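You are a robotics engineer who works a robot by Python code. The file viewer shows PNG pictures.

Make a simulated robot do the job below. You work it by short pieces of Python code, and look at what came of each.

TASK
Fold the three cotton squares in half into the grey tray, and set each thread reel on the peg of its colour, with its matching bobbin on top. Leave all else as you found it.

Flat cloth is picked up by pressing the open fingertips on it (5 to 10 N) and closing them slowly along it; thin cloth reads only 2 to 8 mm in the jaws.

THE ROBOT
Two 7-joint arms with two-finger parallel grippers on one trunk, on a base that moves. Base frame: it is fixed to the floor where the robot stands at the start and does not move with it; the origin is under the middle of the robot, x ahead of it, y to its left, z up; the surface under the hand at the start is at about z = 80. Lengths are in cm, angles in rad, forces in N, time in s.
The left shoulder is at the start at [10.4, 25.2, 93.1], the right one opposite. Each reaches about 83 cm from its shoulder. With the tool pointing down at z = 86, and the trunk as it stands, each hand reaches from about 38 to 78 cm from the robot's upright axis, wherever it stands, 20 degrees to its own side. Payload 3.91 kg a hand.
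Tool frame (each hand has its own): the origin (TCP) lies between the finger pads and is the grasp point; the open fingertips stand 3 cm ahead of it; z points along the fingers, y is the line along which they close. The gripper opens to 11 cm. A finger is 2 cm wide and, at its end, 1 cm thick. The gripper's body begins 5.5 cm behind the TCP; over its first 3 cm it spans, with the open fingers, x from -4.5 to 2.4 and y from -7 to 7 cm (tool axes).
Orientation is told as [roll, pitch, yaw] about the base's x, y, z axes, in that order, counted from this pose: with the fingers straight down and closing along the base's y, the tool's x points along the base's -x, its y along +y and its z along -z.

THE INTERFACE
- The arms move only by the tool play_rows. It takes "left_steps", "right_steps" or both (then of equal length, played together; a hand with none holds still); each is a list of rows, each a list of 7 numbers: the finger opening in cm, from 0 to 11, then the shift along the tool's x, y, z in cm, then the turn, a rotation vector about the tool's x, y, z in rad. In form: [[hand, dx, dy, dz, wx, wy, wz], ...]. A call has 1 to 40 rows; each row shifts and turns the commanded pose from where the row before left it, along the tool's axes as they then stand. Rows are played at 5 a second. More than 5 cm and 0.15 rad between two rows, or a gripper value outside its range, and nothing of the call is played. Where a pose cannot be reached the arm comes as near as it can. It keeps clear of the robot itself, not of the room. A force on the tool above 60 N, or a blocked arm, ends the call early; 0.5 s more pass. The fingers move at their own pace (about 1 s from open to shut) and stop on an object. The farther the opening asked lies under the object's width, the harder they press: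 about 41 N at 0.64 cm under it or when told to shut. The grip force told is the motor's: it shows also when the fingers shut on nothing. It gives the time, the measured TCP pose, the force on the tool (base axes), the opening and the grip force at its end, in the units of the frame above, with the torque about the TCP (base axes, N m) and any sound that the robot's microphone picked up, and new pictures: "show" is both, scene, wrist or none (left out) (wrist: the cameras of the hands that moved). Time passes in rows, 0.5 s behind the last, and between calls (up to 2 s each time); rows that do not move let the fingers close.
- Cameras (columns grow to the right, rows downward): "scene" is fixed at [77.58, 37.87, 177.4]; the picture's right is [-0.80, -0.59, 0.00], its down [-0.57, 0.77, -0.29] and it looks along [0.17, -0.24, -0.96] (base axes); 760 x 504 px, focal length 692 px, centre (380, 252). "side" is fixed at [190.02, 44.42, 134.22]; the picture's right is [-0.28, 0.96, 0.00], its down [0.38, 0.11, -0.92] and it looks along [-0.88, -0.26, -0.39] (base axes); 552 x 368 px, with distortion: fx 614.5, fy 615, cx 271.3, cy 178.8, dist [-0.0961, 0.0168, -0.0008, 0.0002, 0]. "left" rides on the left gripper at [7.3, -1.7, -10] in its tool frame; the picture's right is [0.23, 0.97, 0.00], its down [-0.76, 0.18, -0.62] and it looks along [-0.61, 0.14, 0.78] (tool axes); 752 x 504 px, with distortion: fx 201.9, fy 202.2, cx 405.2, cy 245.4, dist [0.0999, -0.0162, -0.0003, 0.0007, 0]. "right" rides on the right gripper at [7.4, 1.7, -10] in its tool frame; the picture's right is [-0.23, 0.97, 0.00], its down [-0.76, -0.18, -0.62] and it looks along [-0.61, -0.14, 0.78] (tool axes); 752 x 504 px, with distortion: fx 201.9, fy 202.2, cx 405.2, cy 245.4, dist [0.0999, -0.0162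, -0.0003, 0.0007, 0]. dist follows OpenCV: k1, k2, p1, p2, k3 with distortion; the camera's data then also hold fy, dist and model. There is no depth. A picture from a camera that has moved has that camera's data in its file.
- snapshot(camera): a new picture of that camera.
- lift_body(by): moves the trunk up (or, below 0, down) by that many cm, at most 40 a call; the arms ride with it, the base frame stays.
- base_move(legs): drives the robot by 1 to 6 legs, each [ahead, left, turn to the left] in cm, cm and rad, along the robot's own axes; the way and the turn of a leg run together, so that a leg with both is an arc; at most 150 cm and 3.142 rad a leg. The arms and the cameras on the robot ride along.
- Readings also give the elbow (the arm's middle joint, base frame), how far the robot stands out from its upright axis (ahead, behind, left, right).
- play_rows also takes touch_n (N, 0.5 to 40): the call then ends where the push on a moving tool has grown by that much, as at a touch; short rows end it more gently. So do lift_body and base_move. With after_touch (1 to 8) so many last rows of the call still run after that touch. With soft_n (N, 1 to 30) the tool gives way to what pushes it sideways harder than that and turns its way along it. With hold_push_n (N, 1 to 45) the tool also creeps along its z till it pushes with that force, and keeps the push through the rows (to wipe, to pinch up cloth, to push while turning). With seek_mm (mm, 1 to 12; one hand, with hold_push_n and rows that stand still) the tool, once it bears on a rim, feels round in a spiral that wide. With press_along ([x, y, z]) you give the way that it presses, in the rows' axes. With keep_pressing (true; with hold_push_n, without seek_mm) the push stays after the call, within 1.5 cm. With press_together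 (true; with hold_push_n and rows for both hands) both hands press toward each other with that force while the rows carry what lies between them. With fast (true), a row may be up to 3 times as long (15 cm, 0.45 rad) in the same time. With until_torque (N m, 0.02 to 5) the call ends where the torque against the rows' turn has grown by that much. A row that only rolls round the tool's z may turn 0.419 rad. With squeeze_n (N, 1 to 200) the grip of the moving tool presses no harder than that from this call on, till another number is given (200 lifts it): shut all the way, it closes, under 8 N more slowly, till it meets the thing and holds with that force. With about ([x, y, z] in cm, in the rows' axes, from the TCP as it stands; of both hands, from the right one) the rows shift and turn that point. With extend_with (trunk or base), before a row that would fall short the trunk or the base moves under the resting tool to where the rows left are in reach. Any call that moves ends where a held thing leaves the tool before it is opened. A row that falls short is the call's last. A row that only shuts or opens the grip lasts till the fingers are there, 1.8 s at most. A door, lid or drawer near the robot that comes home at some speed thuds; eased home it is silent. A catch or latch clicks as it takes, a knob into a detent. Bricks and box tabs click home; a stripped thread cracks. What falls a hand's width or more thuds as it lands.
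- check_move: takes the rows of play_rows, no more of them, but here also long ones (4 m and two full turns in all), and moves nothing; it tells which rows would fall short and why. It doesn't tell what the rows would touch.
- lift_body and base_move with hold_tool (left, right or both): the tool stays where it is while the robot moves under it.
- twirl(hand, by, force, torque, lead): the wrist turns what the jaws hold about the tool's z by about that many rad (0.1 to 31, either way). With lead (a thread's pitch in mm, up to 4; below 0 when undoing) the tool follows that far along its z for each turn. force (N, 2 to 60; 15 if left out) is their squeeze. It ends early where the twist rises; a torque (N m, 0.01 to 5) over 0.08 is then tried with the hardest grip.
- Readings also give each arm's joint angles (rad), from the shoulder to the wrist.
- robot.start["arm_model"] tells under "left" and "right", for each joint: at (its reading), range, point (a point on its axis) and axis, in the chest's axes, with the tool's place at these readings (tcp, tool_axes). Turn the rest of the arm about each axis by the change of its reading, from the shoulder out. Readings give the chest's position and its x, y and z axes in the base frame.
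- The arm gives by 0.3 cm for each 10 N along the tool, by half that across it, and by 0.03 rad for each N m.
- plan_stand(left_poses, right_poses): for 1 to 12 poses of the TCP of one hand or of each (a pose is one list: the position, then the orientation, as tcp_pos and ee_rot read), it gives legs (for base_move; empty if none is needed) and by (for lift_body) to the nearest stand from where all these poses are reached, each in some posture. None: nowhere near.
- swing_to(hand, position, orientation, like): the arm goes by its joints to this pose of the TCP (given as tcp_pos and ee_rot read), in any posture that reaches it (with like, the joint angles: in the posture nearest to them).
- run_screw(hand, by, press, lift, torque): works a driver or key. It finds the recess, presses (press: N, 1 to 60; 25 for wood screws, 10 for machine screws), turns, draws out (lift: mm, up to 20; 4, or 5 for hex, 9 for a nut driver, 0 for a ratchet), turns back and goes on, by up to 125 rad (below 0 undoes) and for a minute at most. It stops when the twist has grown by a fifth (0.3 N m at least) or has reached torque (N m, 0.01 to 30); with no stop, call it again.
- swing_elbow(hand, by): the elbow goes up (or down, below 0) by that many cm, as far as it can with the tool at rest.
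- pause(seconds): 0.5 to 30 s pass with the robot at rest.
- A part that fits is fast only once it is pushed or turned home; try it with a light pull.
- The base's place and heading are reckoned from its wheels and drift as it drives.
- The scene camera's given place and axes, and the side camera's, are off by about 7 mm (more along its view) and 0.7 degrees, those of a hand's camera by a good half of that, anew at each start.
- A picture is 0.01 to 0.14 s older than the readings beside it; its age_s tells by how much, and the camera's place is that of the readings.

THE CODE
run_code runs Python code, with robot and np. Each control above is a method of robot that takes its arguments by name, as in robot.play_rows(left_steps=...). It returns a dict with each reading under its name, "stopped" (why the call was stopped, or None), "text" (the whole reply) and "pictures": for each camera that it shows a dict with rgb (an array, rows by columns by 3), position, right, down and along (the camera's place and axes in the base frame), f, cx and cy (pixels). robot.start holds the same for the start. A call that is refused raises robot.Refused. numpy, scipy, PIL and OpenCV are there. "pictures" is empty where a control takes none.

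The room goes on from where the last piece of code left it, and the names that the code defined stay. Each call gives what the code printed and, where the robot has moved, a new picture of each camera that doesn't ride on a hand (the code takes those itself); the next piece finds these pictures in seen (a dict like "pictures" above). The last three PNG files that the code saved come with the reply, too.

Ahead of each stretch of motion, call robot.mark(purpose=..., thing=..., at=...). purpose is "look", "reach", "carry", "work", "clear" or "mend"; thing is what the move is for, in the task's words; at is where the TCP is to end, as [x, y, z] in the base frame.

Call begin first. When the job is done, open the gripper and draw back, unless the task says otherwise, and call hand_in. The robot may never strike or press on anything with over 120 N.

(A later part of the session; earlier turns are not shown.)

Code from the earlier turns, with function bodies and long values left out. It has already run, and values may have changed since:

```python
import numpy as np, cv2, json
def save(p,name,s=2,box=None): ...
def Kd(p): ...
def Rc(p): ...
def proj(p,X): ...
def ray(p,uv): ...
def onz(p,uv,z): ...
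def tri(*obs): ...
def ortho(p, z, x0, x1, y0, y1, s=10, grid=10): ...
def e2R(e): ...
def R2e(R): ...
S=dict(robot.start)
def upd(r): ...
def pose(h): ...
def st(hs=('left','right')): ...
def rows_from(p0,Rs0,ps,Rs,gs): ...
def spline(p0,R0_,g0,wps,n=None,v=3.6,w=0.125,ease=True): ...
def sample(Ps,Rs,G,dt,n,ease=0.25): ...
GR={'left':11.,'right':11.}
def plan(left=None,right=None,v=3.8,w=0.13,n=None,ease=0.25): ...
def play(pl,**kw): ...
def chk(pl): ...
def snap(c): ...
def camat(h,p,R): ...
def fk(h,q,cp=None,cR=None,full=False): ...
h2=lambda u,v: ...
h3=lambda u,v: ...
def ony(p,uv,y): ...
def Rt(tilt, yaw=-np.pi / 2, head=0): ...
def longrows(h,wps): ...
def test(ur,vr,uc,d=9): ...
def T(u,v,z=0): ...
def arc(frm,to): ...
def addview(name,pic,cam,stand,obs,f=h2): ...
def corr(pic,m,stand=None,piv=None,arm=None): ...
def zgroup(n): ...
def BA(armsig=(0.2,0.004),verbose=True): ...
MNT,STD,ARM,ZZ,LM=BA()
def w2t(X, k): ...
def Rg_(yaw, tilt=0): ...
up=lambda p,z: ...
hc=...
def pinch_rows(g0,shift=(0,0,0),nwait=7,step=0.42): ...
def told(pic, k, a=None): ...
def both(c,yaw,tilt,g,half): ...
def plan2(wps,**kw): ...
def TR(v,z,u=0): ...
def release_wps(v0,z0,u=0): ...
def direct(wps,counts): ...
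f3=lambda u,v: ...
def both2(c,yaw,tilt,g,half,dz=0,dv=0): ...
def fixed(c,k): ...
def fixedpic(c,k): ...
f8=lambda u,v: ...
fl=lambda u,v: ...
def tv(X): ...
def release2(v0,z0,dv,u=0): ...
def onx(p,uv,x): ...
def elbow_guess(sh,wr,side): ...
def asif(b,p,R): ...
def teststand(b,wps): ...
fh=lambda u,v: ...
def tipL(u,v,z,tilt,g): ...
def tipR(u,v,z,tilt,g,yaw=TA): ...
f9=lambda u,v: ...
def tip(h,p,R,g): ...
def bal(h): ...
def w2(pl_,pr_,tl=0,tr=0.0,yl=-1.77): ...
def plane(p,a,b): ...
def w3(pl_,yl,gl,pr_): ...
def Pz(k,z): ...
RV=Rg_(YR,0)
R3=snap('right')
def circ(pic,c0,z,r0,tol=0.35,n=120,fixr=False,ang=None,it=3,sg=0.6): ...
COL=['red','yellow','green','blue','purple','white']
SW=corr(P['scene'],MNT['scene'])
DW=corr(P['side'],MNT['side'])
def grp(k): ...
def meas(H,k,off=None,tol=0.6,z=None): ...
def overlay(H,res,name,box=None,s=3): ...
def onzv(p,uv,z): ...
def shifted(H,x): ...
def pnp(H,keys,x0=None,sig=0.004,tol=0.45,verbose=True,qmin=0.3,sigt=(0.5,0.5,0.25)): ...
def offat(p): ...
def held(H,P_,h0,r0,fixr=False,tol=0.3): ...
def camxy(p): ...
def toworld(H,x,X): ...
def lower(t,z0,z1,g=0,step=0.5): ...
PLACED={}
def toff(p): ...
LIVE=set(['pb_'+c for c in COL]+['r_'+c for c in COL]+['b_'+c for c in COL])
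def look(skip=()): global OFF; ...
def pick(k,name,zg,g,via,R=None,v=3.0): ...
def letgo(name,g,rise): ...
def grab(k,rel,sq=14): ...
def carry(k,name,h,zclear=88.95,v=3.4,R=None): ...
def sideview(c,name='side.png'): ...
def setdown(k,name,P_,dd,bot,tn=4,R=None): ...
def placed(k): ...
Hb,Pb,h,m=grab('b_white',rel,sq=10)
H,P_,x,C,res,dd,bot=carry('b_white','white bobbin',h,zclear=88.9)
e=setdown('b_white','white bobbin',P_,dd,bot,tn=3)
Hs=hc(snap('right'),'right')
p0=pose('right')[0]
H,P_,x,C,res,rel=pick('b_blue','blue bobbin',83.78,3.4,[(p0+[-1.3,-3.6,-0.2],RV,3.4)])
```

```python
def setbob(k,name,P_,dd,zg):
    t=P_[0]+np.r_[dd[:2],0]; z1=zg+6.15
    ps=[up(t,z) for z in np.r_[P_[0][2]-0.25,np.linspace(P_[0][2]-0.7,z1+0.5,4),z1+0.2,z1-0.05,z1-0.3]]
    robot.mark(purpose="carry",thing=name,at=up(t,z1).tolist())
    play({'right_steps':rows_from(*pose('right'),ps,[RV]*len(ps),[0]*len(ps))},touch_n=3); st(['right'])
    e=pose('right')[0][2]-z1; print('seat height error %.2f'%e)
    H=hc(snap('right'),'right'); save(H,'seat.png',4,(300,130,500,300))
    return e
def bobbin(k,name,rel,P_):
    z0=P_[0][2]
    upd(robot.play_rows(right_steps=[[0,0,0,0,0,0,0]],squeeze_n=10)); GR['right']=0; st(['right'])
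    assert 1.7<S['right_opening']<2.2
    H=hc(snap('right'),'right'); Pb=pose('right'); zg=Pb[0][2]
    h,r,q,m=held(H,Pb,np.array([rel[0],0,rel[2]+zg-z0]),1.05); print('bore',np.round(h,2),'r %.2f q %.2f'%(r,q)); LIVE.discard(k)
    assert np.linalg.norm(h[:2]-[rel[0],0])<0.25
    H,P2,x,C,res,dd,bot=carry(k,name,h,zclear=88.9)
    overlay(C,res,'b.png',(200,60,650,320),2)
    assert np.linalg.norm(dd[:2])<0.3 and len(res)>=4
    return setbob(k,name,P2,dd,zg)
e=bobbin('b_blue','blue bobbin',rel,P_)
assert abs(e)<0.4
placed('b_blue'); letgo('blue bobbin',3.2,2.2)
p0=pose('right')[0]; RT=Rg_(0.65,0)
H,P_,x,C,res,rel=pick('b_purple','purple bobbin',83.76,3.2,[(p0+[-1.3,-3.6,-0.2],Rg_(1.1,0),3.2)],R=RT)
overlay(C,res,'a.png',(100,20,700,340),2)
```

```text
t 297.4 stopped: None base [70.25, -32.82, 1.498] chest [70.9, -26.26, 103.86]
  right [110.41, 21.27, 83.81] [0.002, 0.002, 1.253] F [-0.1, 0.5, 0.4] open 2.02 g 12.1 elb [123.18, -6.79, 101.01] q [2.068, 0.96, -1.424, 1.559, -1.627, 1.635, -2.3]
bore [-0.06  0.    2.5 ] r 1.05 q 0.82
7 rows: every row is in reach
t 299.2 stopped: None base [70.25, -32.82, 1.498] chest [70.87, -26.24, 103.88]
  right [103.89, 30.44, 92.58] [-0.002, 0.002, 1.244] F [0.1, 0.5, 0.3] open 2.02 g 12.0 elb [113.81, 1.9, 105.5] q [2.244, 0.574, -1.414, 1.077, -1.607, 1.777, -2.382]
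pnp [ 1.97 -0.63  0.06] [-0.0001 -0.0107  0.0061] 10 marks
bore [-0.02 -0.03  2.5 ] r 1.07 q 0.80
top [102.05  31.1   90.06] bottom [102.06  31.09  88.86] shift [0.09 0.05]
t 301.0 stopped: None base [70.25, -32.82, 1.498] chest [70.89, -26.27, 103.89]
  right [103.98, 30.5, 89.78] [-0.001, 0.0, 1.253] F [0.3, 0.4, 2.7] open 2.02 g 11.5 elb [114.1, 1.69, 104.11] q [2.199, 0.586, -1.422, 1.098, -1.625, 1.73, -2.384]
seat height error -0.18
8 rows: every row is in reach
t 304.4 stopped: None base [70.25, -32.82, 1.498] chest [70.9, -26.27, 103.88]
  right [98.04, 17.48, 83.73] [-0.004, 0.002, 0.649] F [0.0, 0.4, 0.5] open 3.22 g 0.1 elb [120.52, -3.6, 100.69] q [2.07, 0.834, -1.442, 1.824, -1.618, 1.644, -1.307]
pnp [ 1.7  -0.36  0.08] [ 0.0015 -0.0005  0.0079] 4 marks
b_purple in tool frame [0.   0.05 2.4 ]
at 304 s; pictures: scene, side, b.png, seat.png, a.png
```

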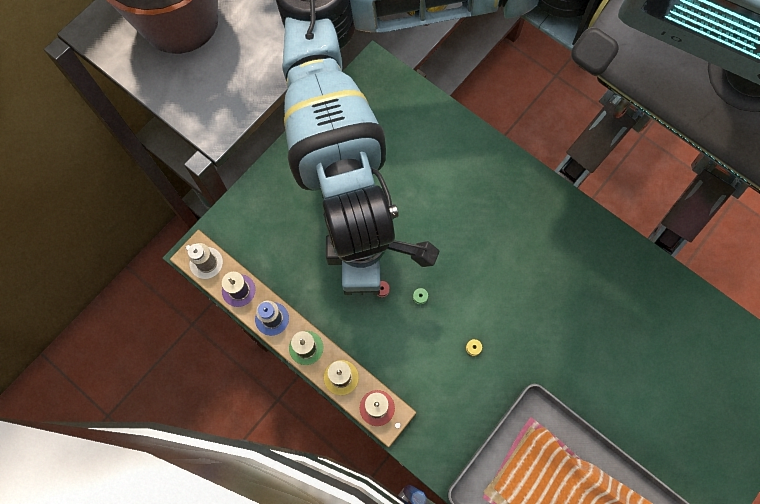

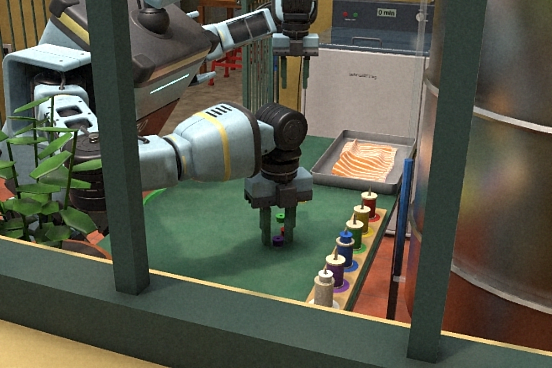

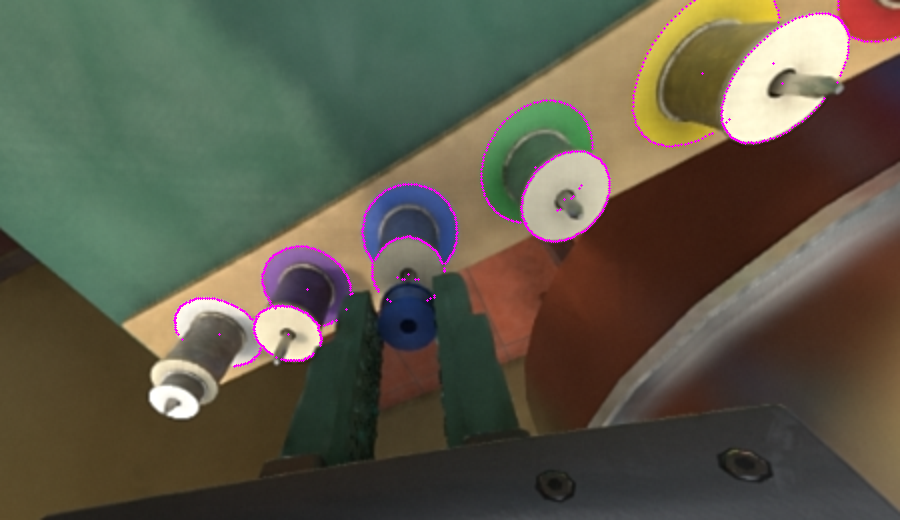

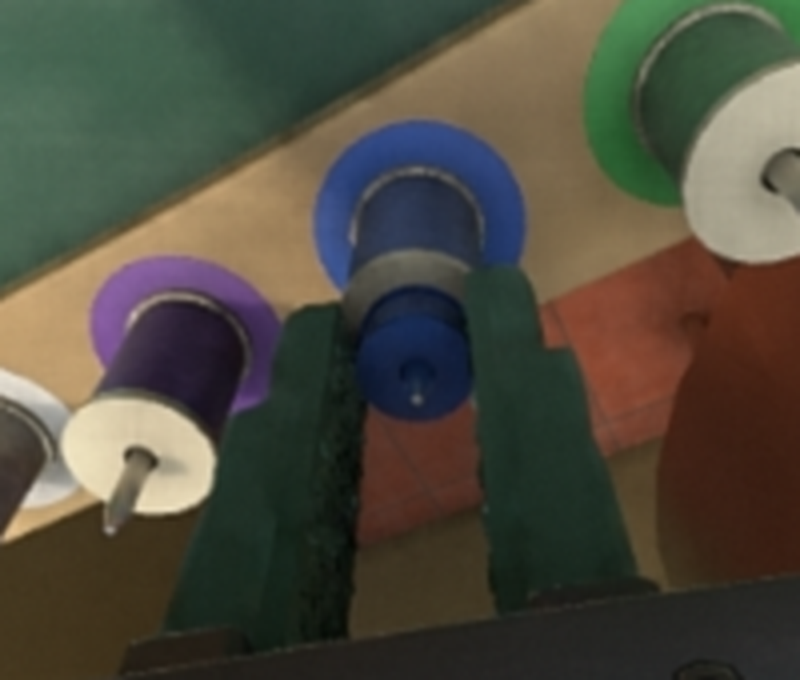

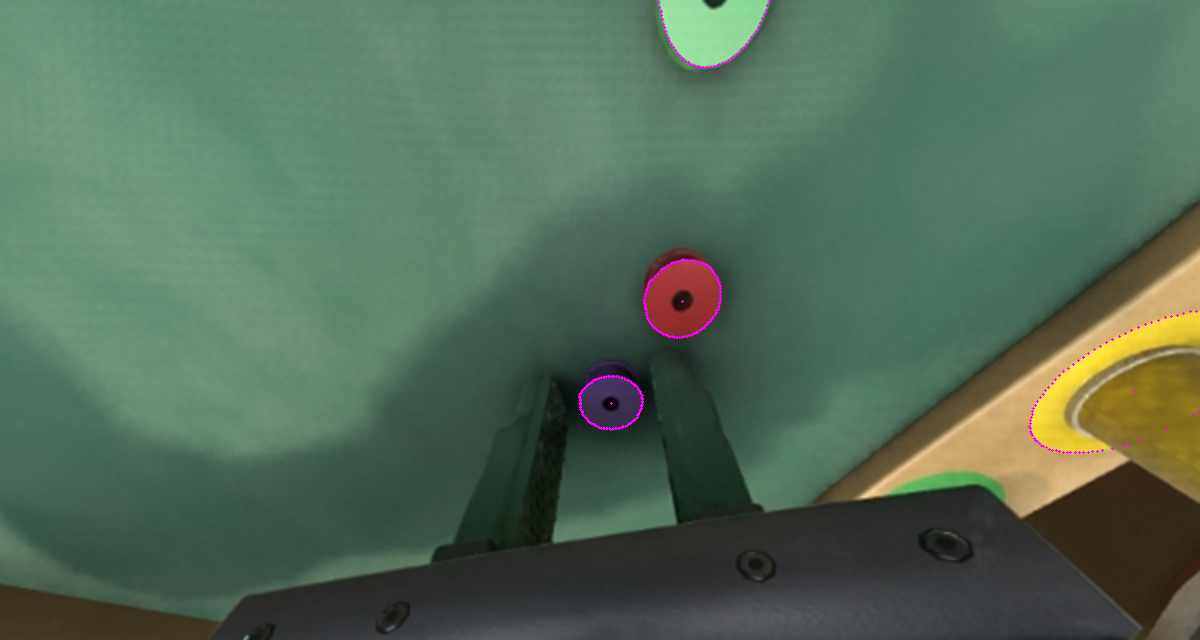

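```python
e=bobbin('b_purple','purple bobbin',rel,P_)
assert abs(e)<0.4
placed('b_purple'); letgo('purple bobbin',3.2,2.4)
p0=pose('right')[0]
H,P_,x,C,res,rel=pick('b_red','red bobbin',83.76,3.3,[(p0+[-2.2,-4.4,0.0],RV,3.3)])
overlay(C,res,'a.png',(100,20,700,340),2)
```

```text
t 305.6 stopped: None base [70.25, -32.82, 1.498] chest [70.9, -26.26, 103.88]
  right [98.04, 17.48, 83.74] [-0.002, 0.002, 0.649] F [0.1, 0.4, 0.6] open 2.04 g 10.9 elb [120.52, -3.6, 100.69] q [2.07, 0.834, -1.442, 1.824, -1.618, 1.644, -1.307]
bore [ 0.01 -0.06  2.41] r 1.04 q 0.89
9 rows: every row is in reach
t 307.9 stopped: None base [70.25, -32.82, 1.498] chest [70.89, -26.26, 103.87]
  right [110.15, 30.1, 92.62] [-0.004, 0.002, 1.251] F [-0.2, 0.3, 0.3] open 2.04 g 10.0 elb [115.89, 0.4, 105.5] q [2.248, 0.651, -1.415, 1.012, -1.627, 1.78, -2.532]
pnp [ 1.96 -0.68  0.  ] [-0.0008 -0.0126  0.0053] 7 marks
bore [ 0.09 -0.01  2.41] r 1.07 q 0.80
top [108.3   30.7   90.25] bottom [108.32  30.7   89.05] shift [0.24 0.06]
t 310.2 stopped: stopped in row 8 (right hand): the force on the tool changed by as much as was asked; the commanded pose now lies on the row's line, as far along as the tool got base [70.25, -32.82, 1.498] chest [70.9, -26.26, 103.87]
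  right [110.43, 30.19, 89.79] [0.004, -0.005, 1.25] F [0.1, 0.5, 1.1] open 2.04 g 10.9 elb [116.39, 0.21, 104.08] q [2.199, 0.67, -1.417, 1.04, -1.637, 1.724, -2.527]
seat height error -0.10
10 rows: every row is in reach
t 314.4 stopped: None base [70.25, -32.82, 1.498] chest [70.9, -26.27, 103.98]
  right [94.08, 17.93, 83.77] [-0.003, 0.005, 1.25] F [0.0, 0.4, 0.7] open 3.22 g 0.1 elb [117.99, -1.21, 100.4] q [2.059, 0.731, -1.433, 1.801, -1.63, 1.658, -1.829]
pnp [ 1.76 -0.46  0.09] [ 0.0003 -0.0008  0.0029] 2 marks
b_red in tool frame [ 0.03 -0.05  2.42]
at 314 s; pictures: scene, side, b.png, seat.png, a.png
```

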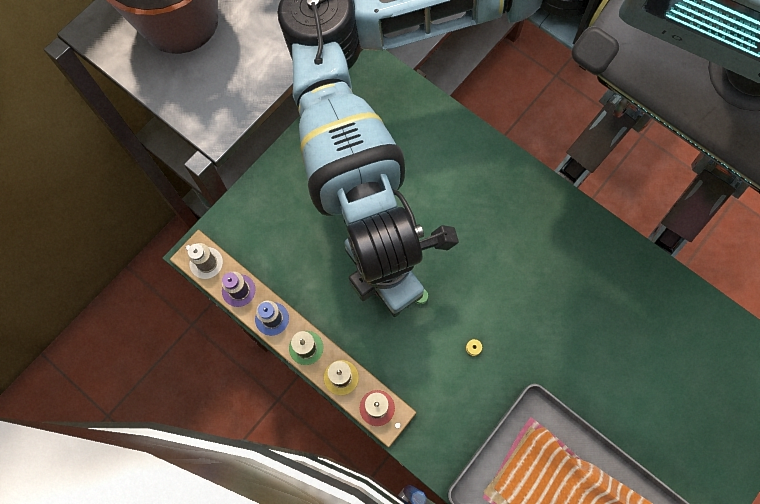

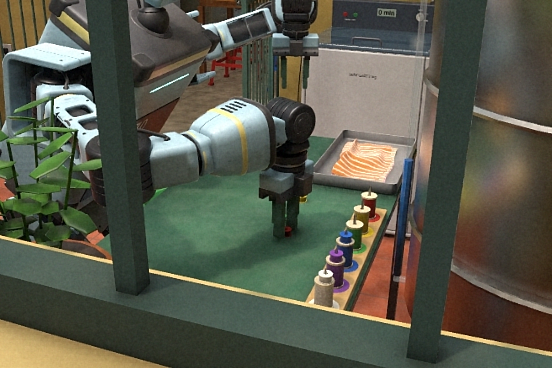

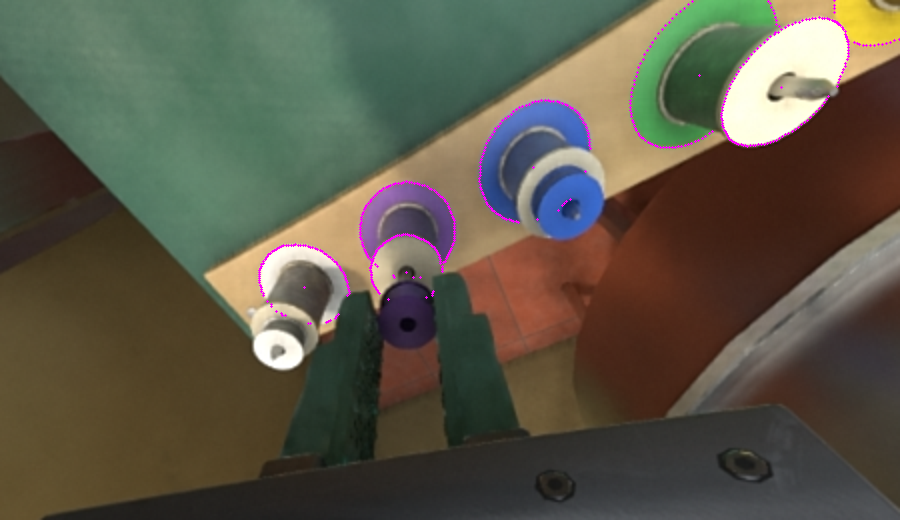

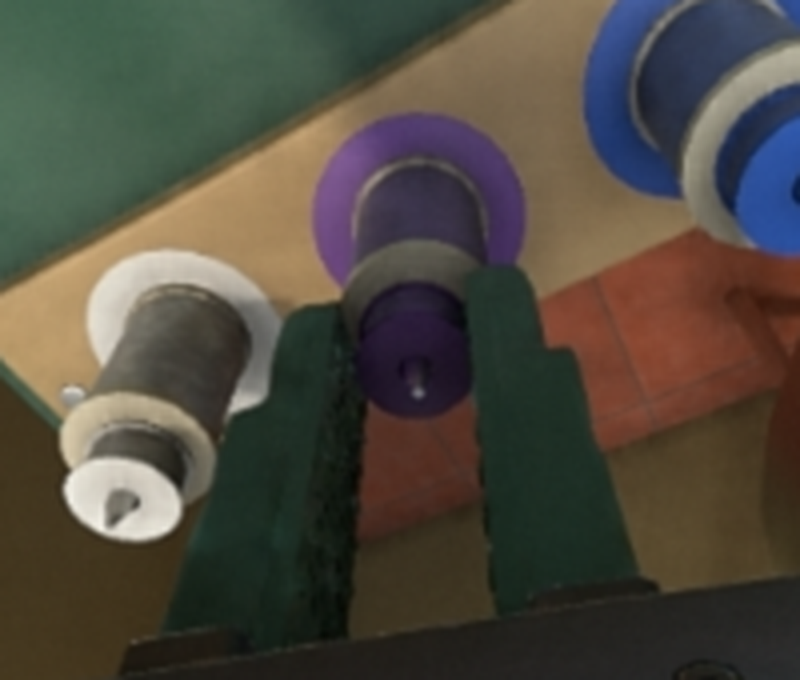

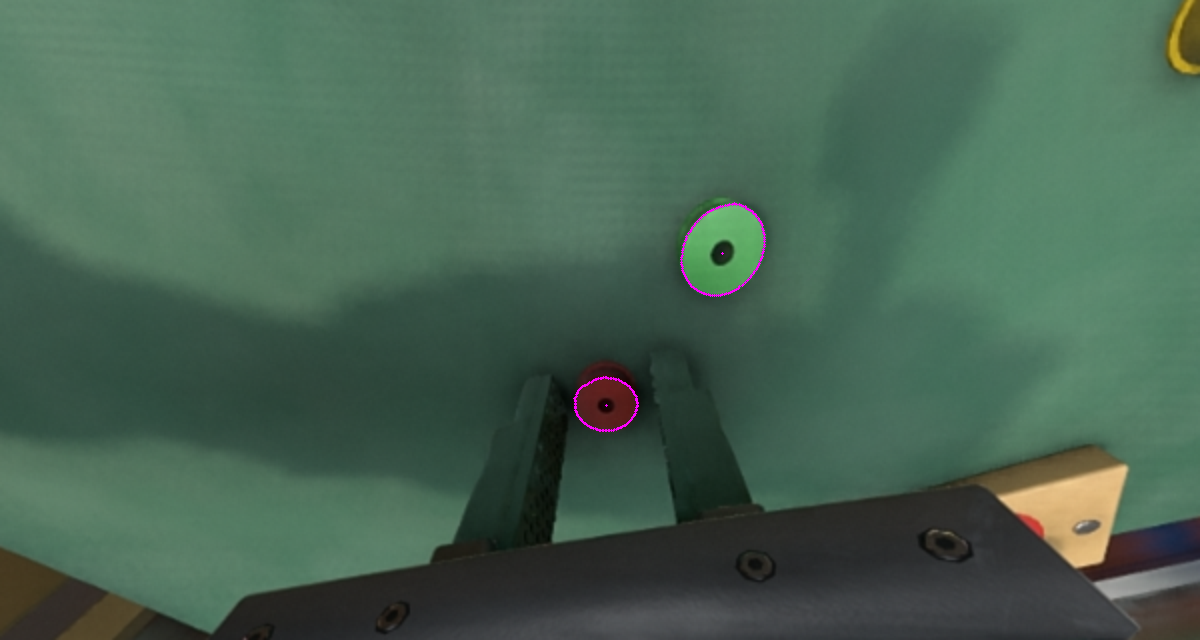

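```python
e=bobbin('b_red','red bobbin',rel,P_)
assert abs(e)<0.4
placed('b_red'); letgo('red bobbin',3.2,2.2)
p0=pose('right')[0]
H,P_,x,C,res,rel=pick('b_yellow','yellow bobbin',83.74,3.3,[(p0+[-1.4,-4.2,-0.2],RV,3.3)])
overlay(C,res,'a.png',(100,20,750,340),2)
```

```text
t 315.6 stopped: None base [70.25, -32.82, 1.498] chest [70.9, -26.27, 103.98]
  right [94.07, 17.91, 83.83] [0.002, 0.0, 1.25] F [-0.1, 0.4, 0.6] open 2.04 g 9.4 elb [118.1, -1.32, 100.42] q [2.058, 0.737, -1.429, 1.808, -1.632, 1.655, -1.829]
bore [ 0.04 -0.    2.48] r 1.04 q 0.89
8 rows: every row is in reach
t 317.6 stopped: None base [70.25, -32.82, 1.498] chest [70.89, -26.27, 103.98]
  right [84.82, 31.85, 92.58] [-0.004, 0.005, 1.251] F [0.0, 0.3, 0.2] open 2.04 g 9.3 elb [101.29, 6.51, 106.0] q [2.244, 0.171, -1.403, 0.913, -1.618, 1.765, -2.15]
pnp [ 1.86 -0.55  0.01] [-0.0015 -0.0015  0.004 ] 6 marks
bore [0.04 0.   2.48] r 1.07 q 0.80
top [82.94 32.35 90.08] bottom [82.95 32.34 88.88] shift [ 0.   -0.07]
t 319.9 stopped: stopped in row 8 (right hand): the force on the tool changed by as much as was asked; the commanded pose now lies on the row's line, as far along as the tool got base [70.25, -32.82, 1.498] chest [70.89, -26.28, 103.98]
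  right [84.83, 31.84, 89.84] [0.005, -0.002, 1.251] F [-0.1, 0.3, 0.7] open 2.04 g 9.3 elb [101.99, 6.51, 104.42] q [2.199, 0.194, -1.415, 0.96, -1.637, 1.716, -2.129]
seat height error -0.14
8 rows: every row is in reach
t 323.4 stopped: None base [70.25, -32.82, 1.498] chest [70.9, -26.27, 103.98]
  right [78.77, 17.16, 83.64] [-0.005, 0.0, 1.243] F [0.0, 0.5, 0.3] open 3.24 g 0.1 elb [106.9, 5.08, 99.8] q [2.059, 0.347, -1.443, 1.691, -1.662, 1.679, -1.55]
pnp [ 1.8  -0.38  0.11] [-0.0004 -0.0017  0.0037] 2 marks
b_yellow in tool frame [ 0.01 -0.01  2.28]
at 323 s; pictures: scene, side, b.png, seat.png, a.png
```

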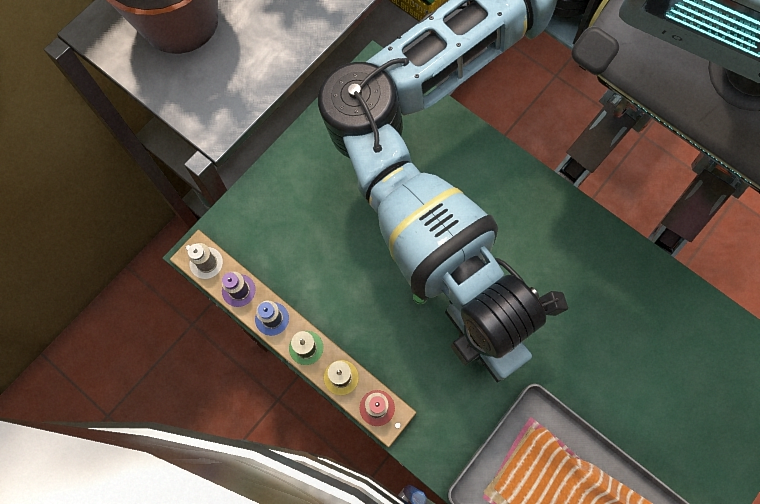

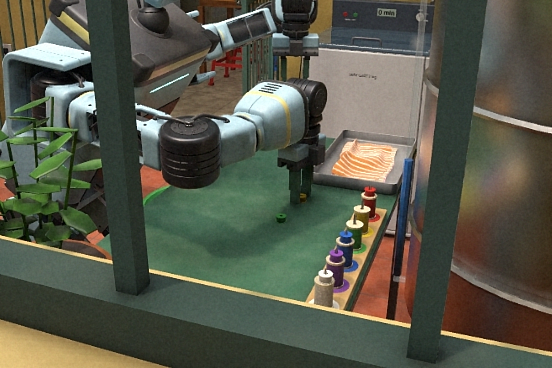

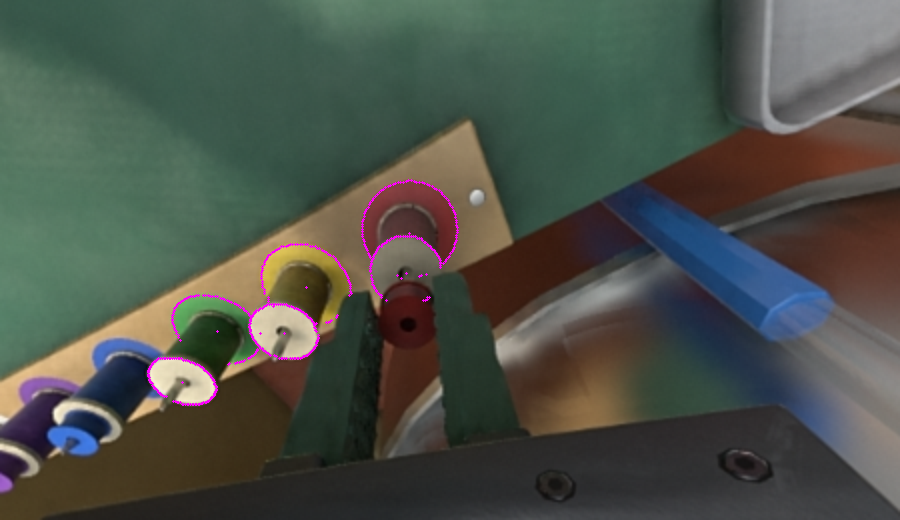

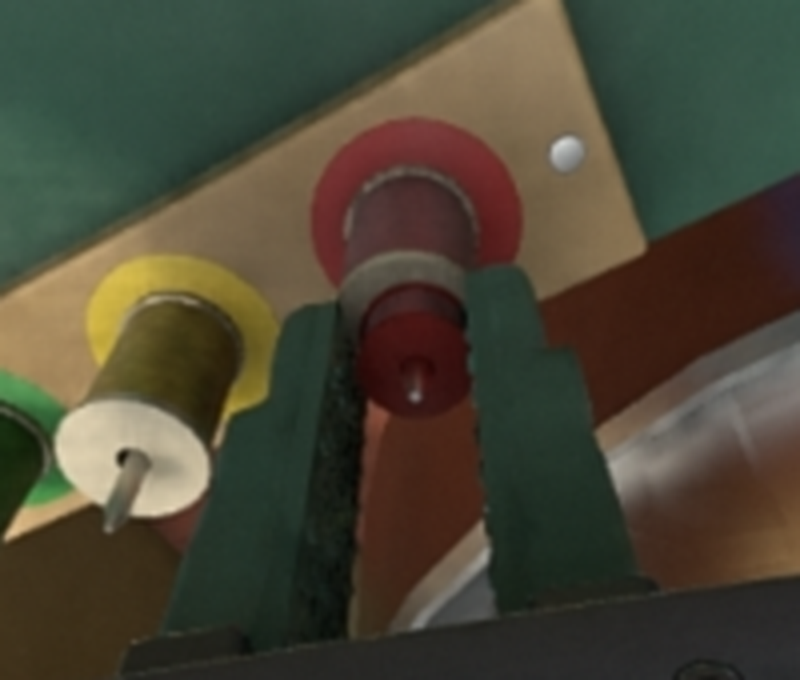

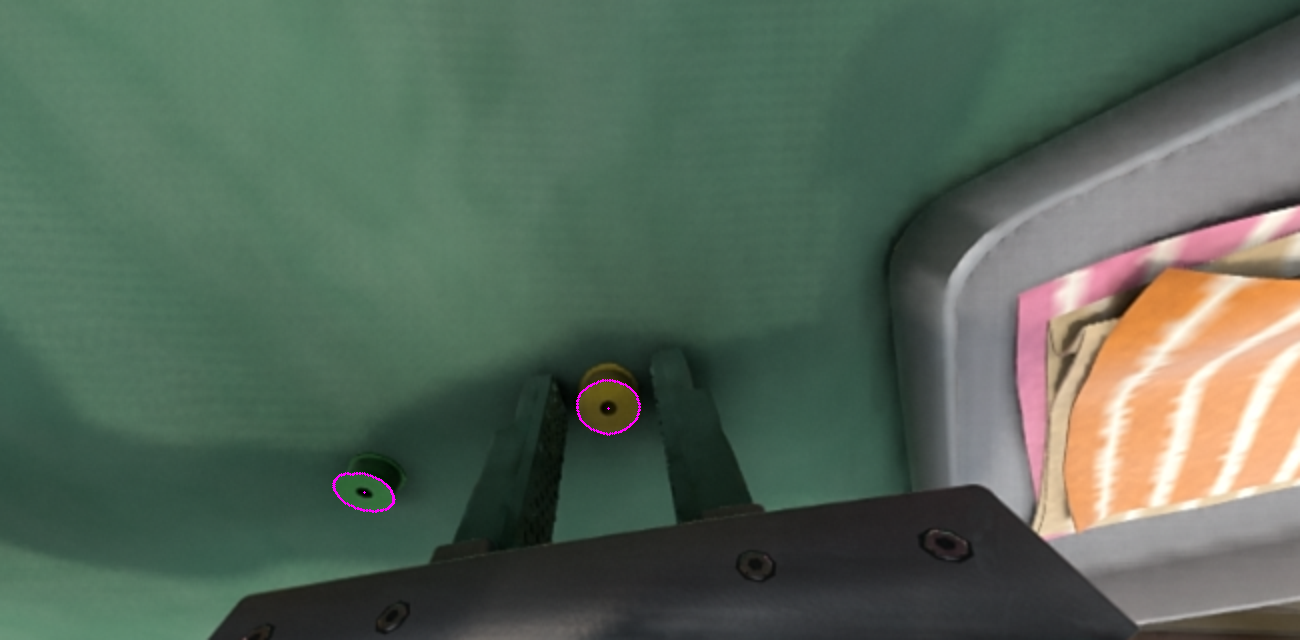

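```python
HCL=H
e=bobbin('b_yellow','yellow bobbin',rel,P_)
assert abs(e)<0.4
placed('b_yellow'); letgo('yellow bobbin',3.2,2.2)
p0=pose('right')[0]
H,P_,x,C,res,rel=pick('b_green','green bobbin',83.76,3.3,[(p0+[-0.8,-4.4,-0.2],RV,3.3)])
overlay(C,res,'a.png',(100,20,750,340),2)
```

```text
t 324.6 stopped: None base [70.25, -32.82, 1.498] chest [70.89, -26.27, 103.98]
  right [78.77, 17.15, 83.64] [-0.005, 0.0, 1.243] F [-0.1, 0.5, 0.4] open 1.98 g 9.3 elb [106.9, 5.08, 99.8] q [2.059, 0.347, -1.443, 1.691, -1.662, 1.679, -1.55]
bore [-0.02 -0.    2.28] r 1.05 q 0.82
9 rows: every row is in reach
t 326.9 stopped: None base [70.25, -32.82, 1.498] chest [70.88, -26.29, 104.13]
  right [91.13, 31.33, 92.37] [-0.002, 0.003, 1.253] F [-0.3, 0.3, 0.3] open 1.98 g 9.0 elb [106.61, 5.19, 106.2] q [2.251, 0.335, -1.449, 1.033, -1.576, 1.745, -2.192]
pnp [ 1.83 -0.56  0.06] [-0.0009 -0.0043  0.0062] 8 marks
bore [0.03 0.02 2.28] r 1.04 q 0.80
top [89.28 31.88 90.04] bottom [89.28 31.87 88.84] shift [0.07 0.02]
t 329.3 stopped: stopped in row 8 (right hand): the force on the tool changed by as much as was asked; the commanded pose now lies on the row's line, as far along as the tool got base [70.25, -32.82, 1.498] chest [70.88, -26.29, 104.13]
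  right [91.18, 31.35, 89.68] [0.005, -0.004, 1.253] F [-0.1, 0.4, 0.4] open 1.98 g 9.3 elb [107.09, 5.1, 104.69] q [2.21, 0.354, -1.457, 1.068, -1.597, 1.696, -2.18]
seat height error -0.11
8 rows: every row is in reach
t 332.7 stopped: None base [70.25, -32.82, 1.498] chest [70.89, -26.27, 104.1]
  right [89.04, 15.58, 83.67] [-0.005, -0.002, 1.243] F [-0.2, 0.2, 0.4] open 3.18 g 0.0 elb [115.81, 0.49, 101.1] q [2.089, 0.648, -1.484, 1.881, -1.618, 1.634, -1.656]
pnp [ 1.77 -0.43  0.05] [-0.0001  0.     -0.    ] 1 marks
b_green in tool frame [ 0.06 -0.01  2.36]
at 333 s; pictures: scene, side, b.png, seat.png, a.png
```

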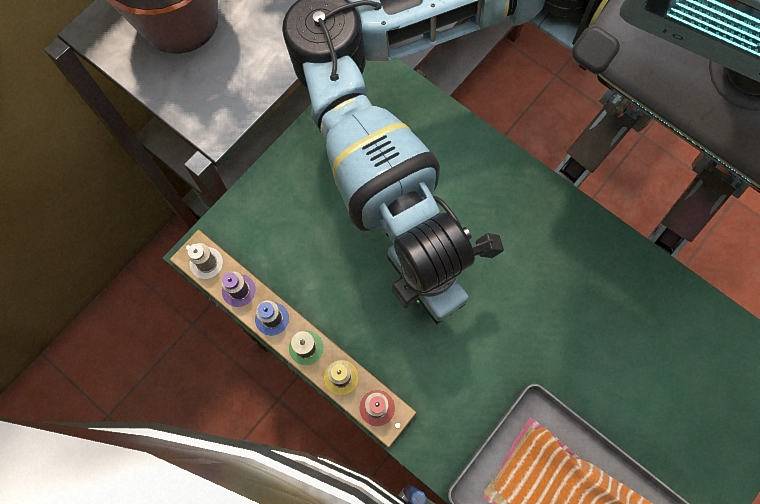

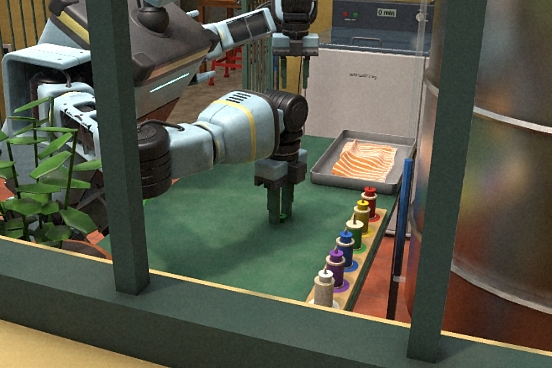

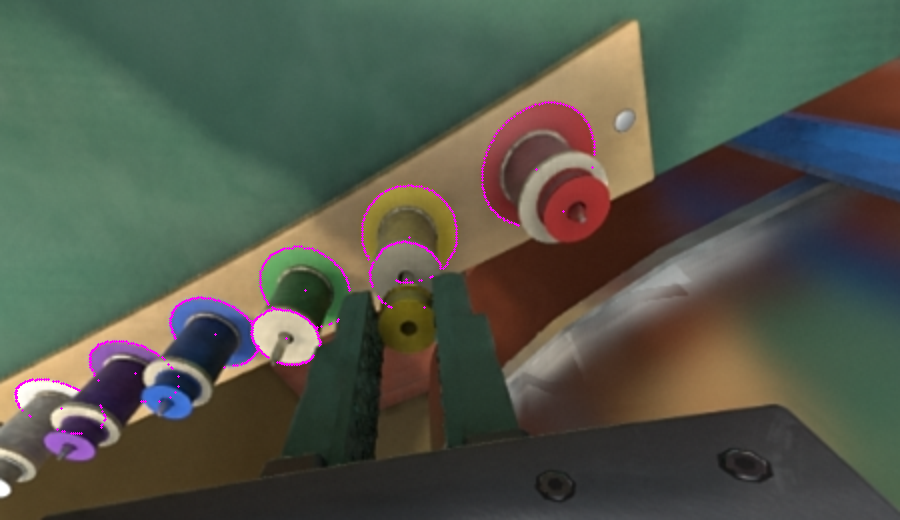

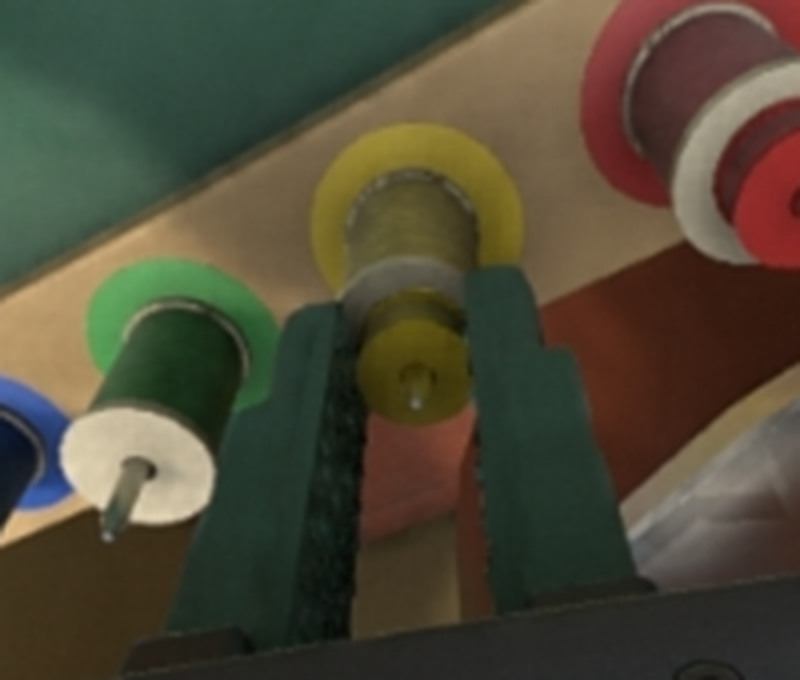

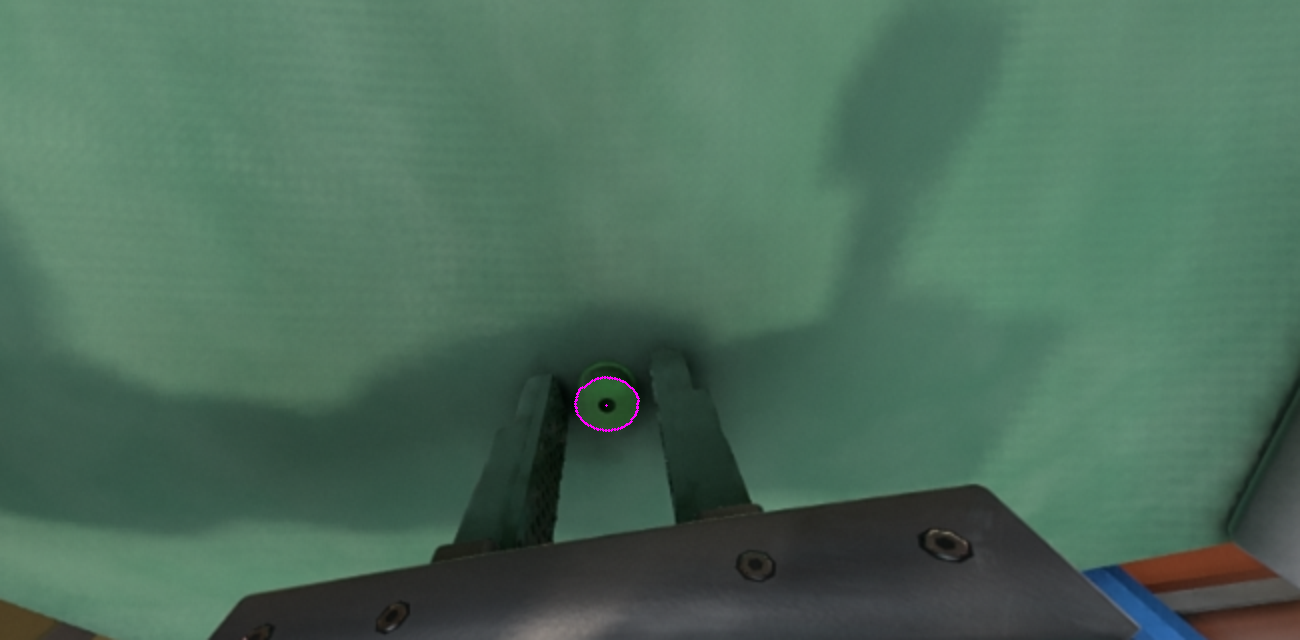

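```python
e=bobbin('b_green','green bobbin',rel,P_)
assert abs(e)<0.4
placed('b_green'); letgo('green bobbin',3.3,2.4)
p0=pose('right')[0]
t=np.array([90,9,101.0])
pl=plan(right=[(p0+[-0.8,-3,2.0],RV,4),(t,RV,7)]); r=chk(pl); assert 'short' not in r['text']
robot.mark(purpose="clear",thing="green bobbin",at=t.tolist())
play(pl); st()
DW['rgb']=snap('side')['rgb']; save(DW,'side.png',6,(290,120,430,320))
SW['rgb']=snap('scene')['rgb']; save(SW,'scene.png',3,(150,210,680,504))
pl_=hc(snap('left'),'left'); save(pl_,'left.png',2)
```

```text
t 334.0 stopped: None base [70.25, -32.82, 1.498] chest [70.88, -26.28, 104.1]
  right [89.03, 15.57, 83.67] [-0.005, -0.002, 1.243] F [-0.2, 0.3, 0.4] open 1.92 g 9.0 elb [115.81, 0.49, 101.1] q [2.089, 0.648, -1.484, 1.881, -1.62, 1.632, -1.656]
bore [0.06 0.02 2.36] r 1.04 q 0.69
9 rows: every row is in reach
t 336.2 stopped: None base [70.25, -32.82, 1.498] chest [70.89, -26.28, 104.1]
  right [97.59, 31.06, 92.52] [-0.002, 0.003, 1.255] F [-0.4, 0.2, 0.3] open 1.92 g 8.7 elb [110.4, 3.7, 105.72] q [2.239, 0.461, -1.417, 1.065, -1.602, 1.768, -2.288]
pnp [ 1.8  -0.6   0.07] [-0.0013 -0.0031  0.0066] 6 marks
bore [ 0.07 -0.02  2.36] r 1.05 q 0.75
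top [95.79 31.59 90.1 ] bottom [95.79 31.59 88.9 ] shift [-0.05 -0.06]
t 338.6 stopped: stopped in row 8 (right hand): the force on the tool changed by as much as was asked; the commanded pose now lies on the row's line, as far along as the tool got base [70.25, -32.82, 1.498] chest [70.88, -26.28, 104.1]
  right [97.55, 30.97, 89.72] [0.004, -0.003, 1.248] F [0.2, 0.4, 0.9] open 1.92 g 8.9 elb [111.0, 3.5, 104.21] q [2.194, 0.48, -1.426, 1.107, -1.621, 1.717, -2.265]
seat height error -0.10
8 rows: every row is in reach
t 342.1 stopped: None base [70.25, -32.82, 1.498] chest [70.9, -26.3, 104.19]
  left [45.64, 7.16, 98.04] [-0.004, 0.004, 0.304] F [0.6, 0.0, 0.0] open 4.02 g 0.0 elb [18.5, -4.4, 108.21] q [2.438, 1.117, -1.384, 2.246, 1.948, -1.829, -0.007]
  right [89.98, 9.07, 101.02] [0.004, 0.0, 1.249] F [0.0, 0.5, 0.4] open 7.0 g 0.0 elb [117.49, -2.29, 111.8] q [2.475, 0.717, -1.4, 1.995, -1.194, 1.803, -1.546]
at 342 s; pictures: scene, side, side.png, scene.png, left.png
```

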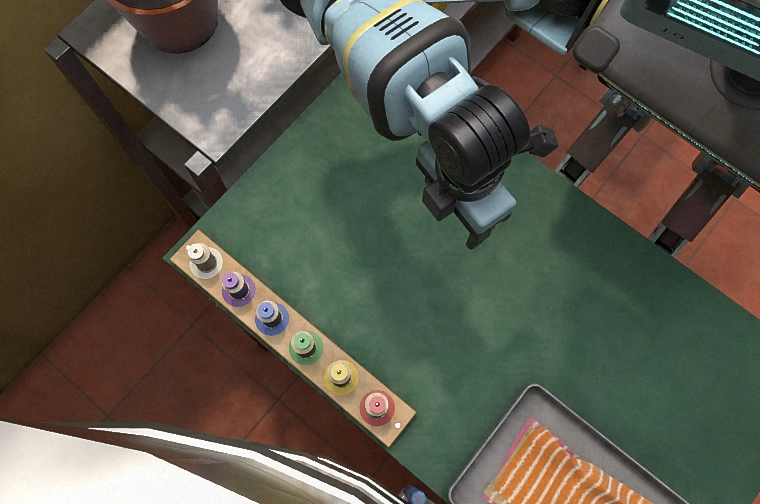

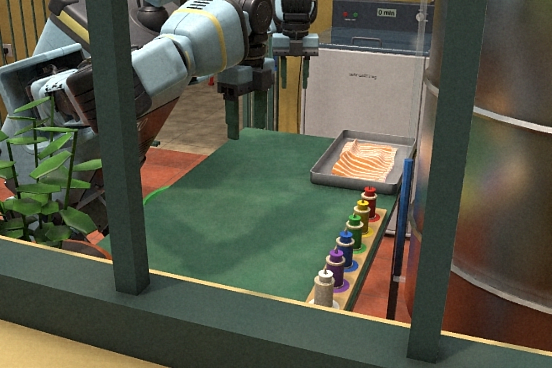

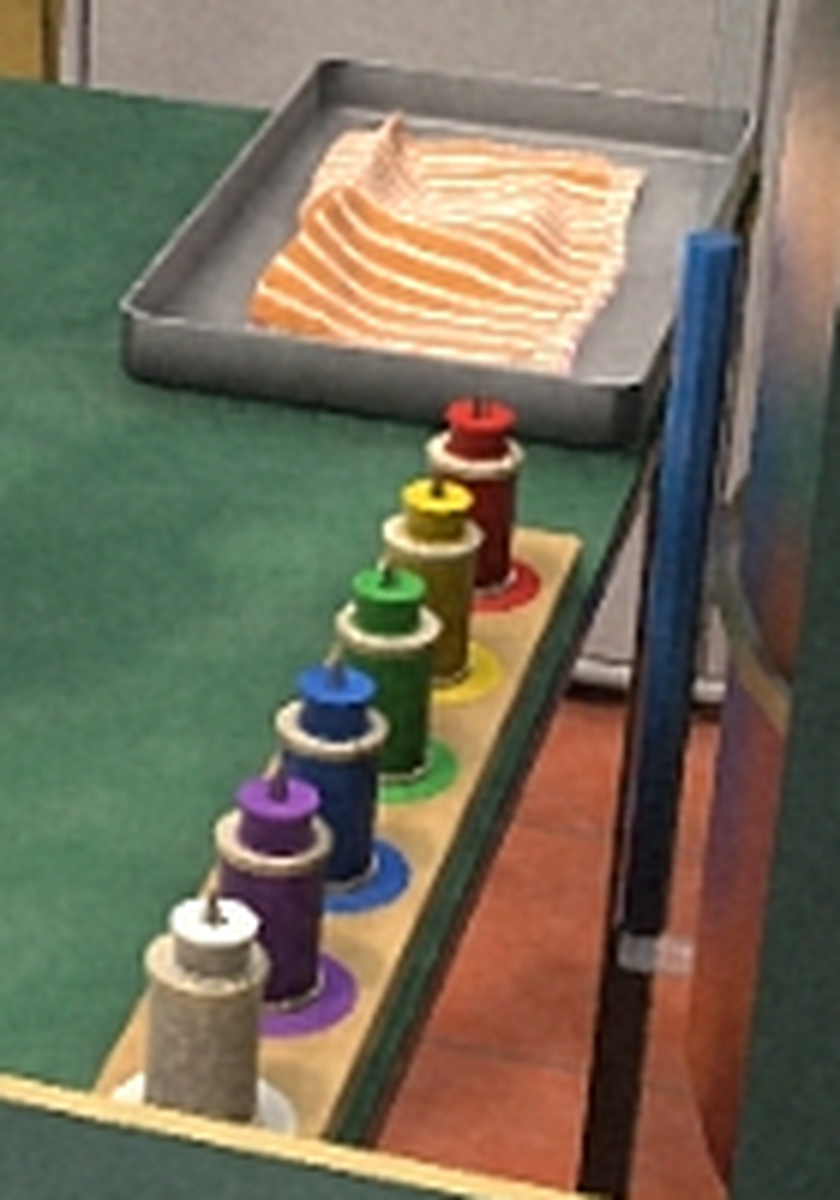

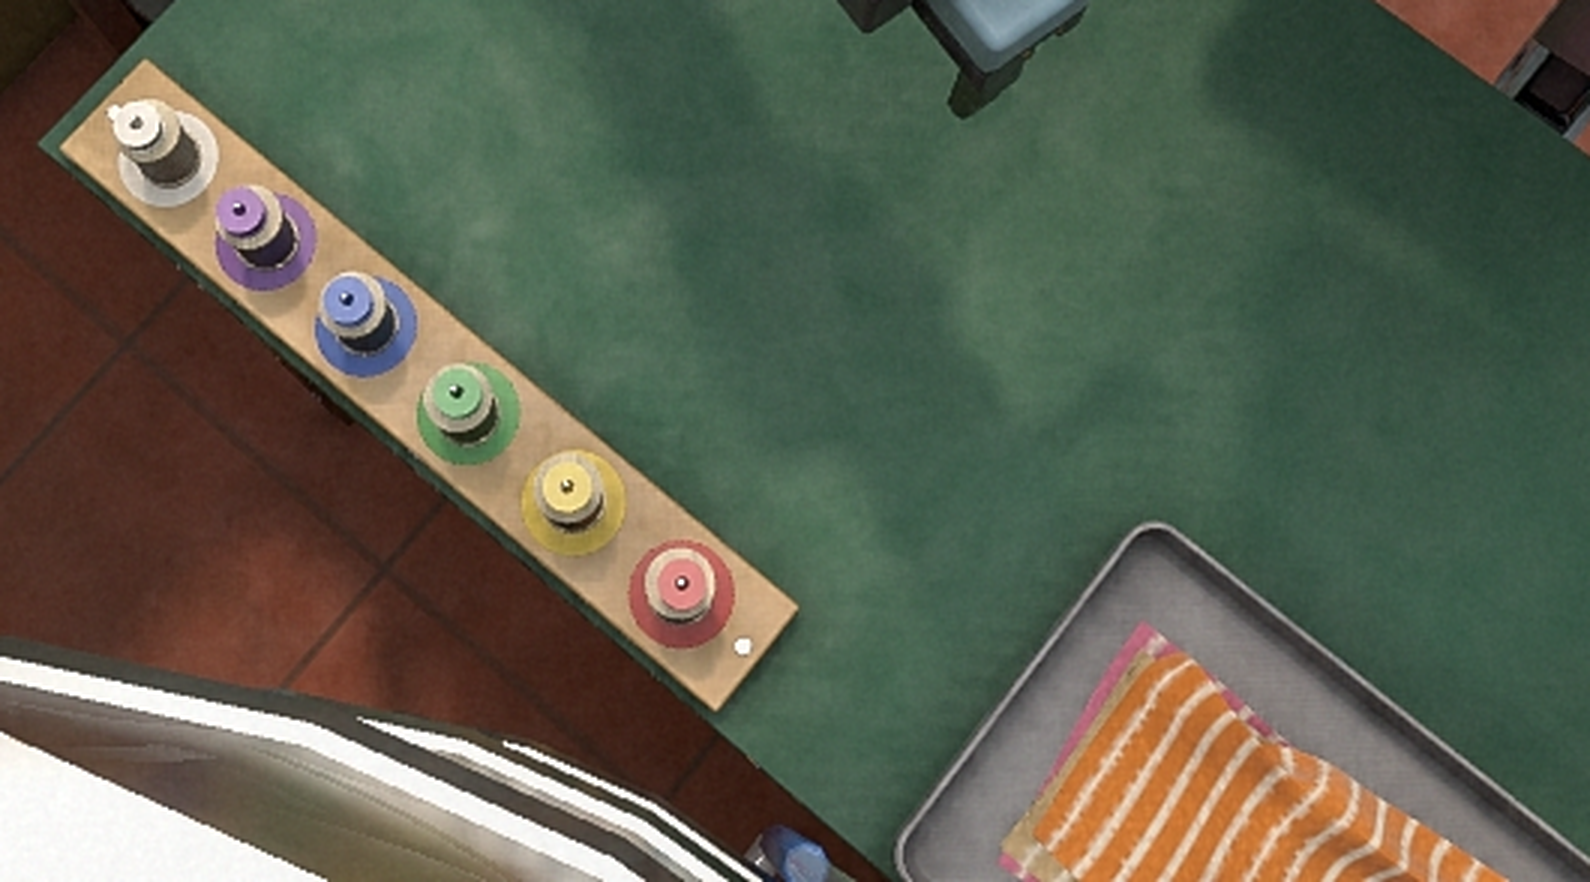

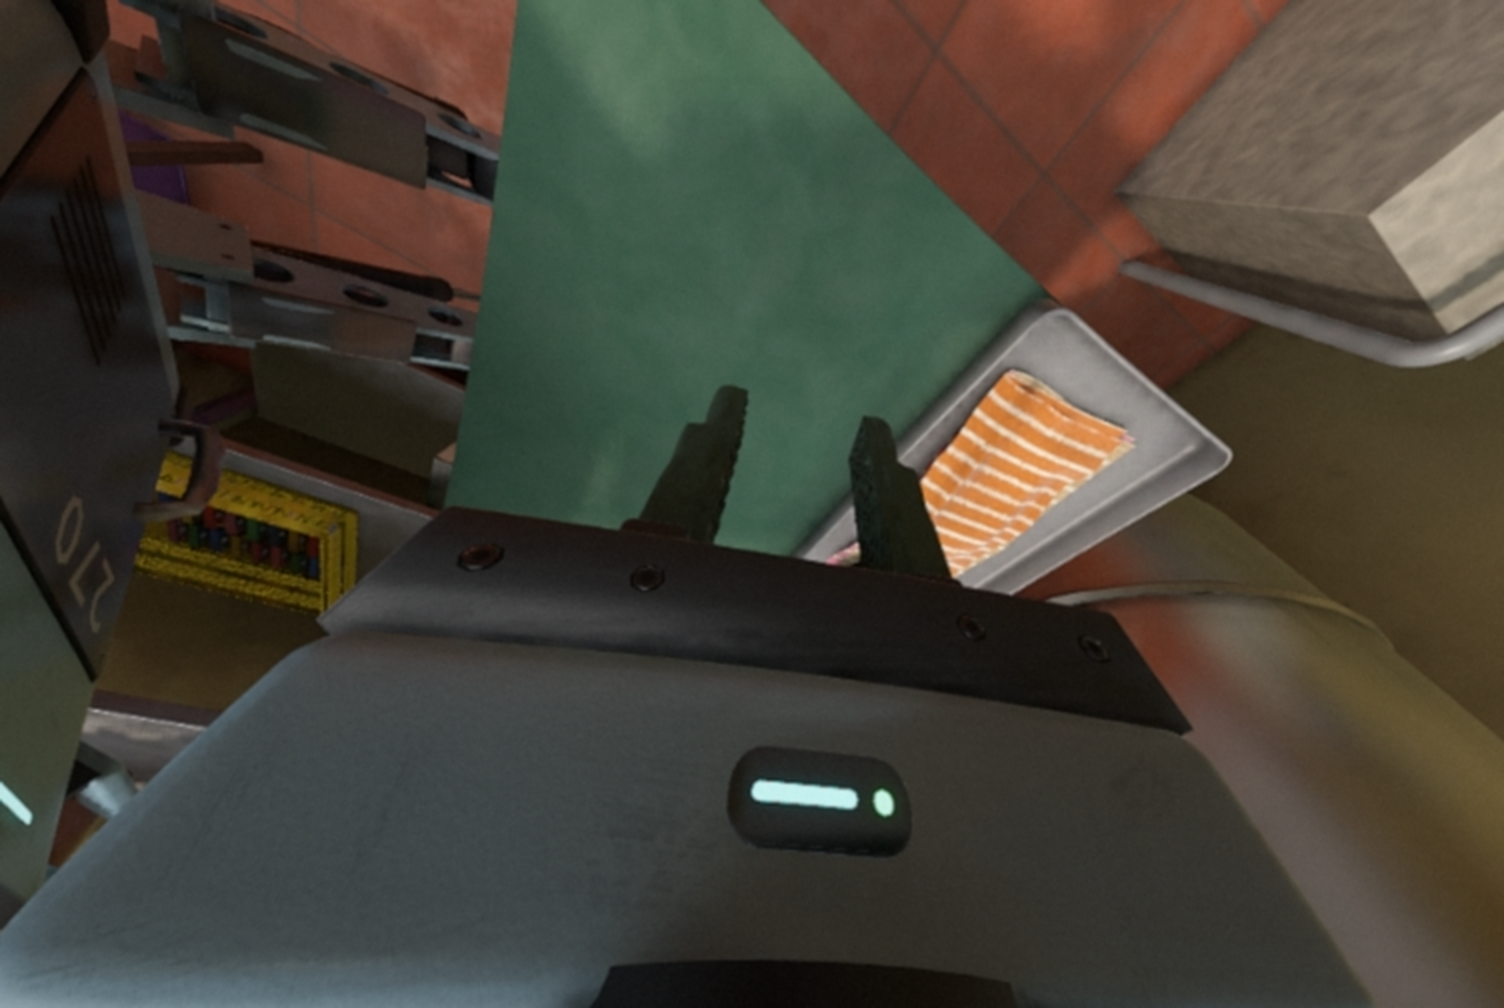

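```python
Hr=hc(snap('right'),'right'); save(Hr,'a.png',5,(480,150,752,330))
save(HCL,'b.png',5,(560,100,752,310))
save(hc(R3,'right'),'c.png',4,(440,10,752,280))
```

```text
at 342 s; pictures: a.png, b.png, c.png
```

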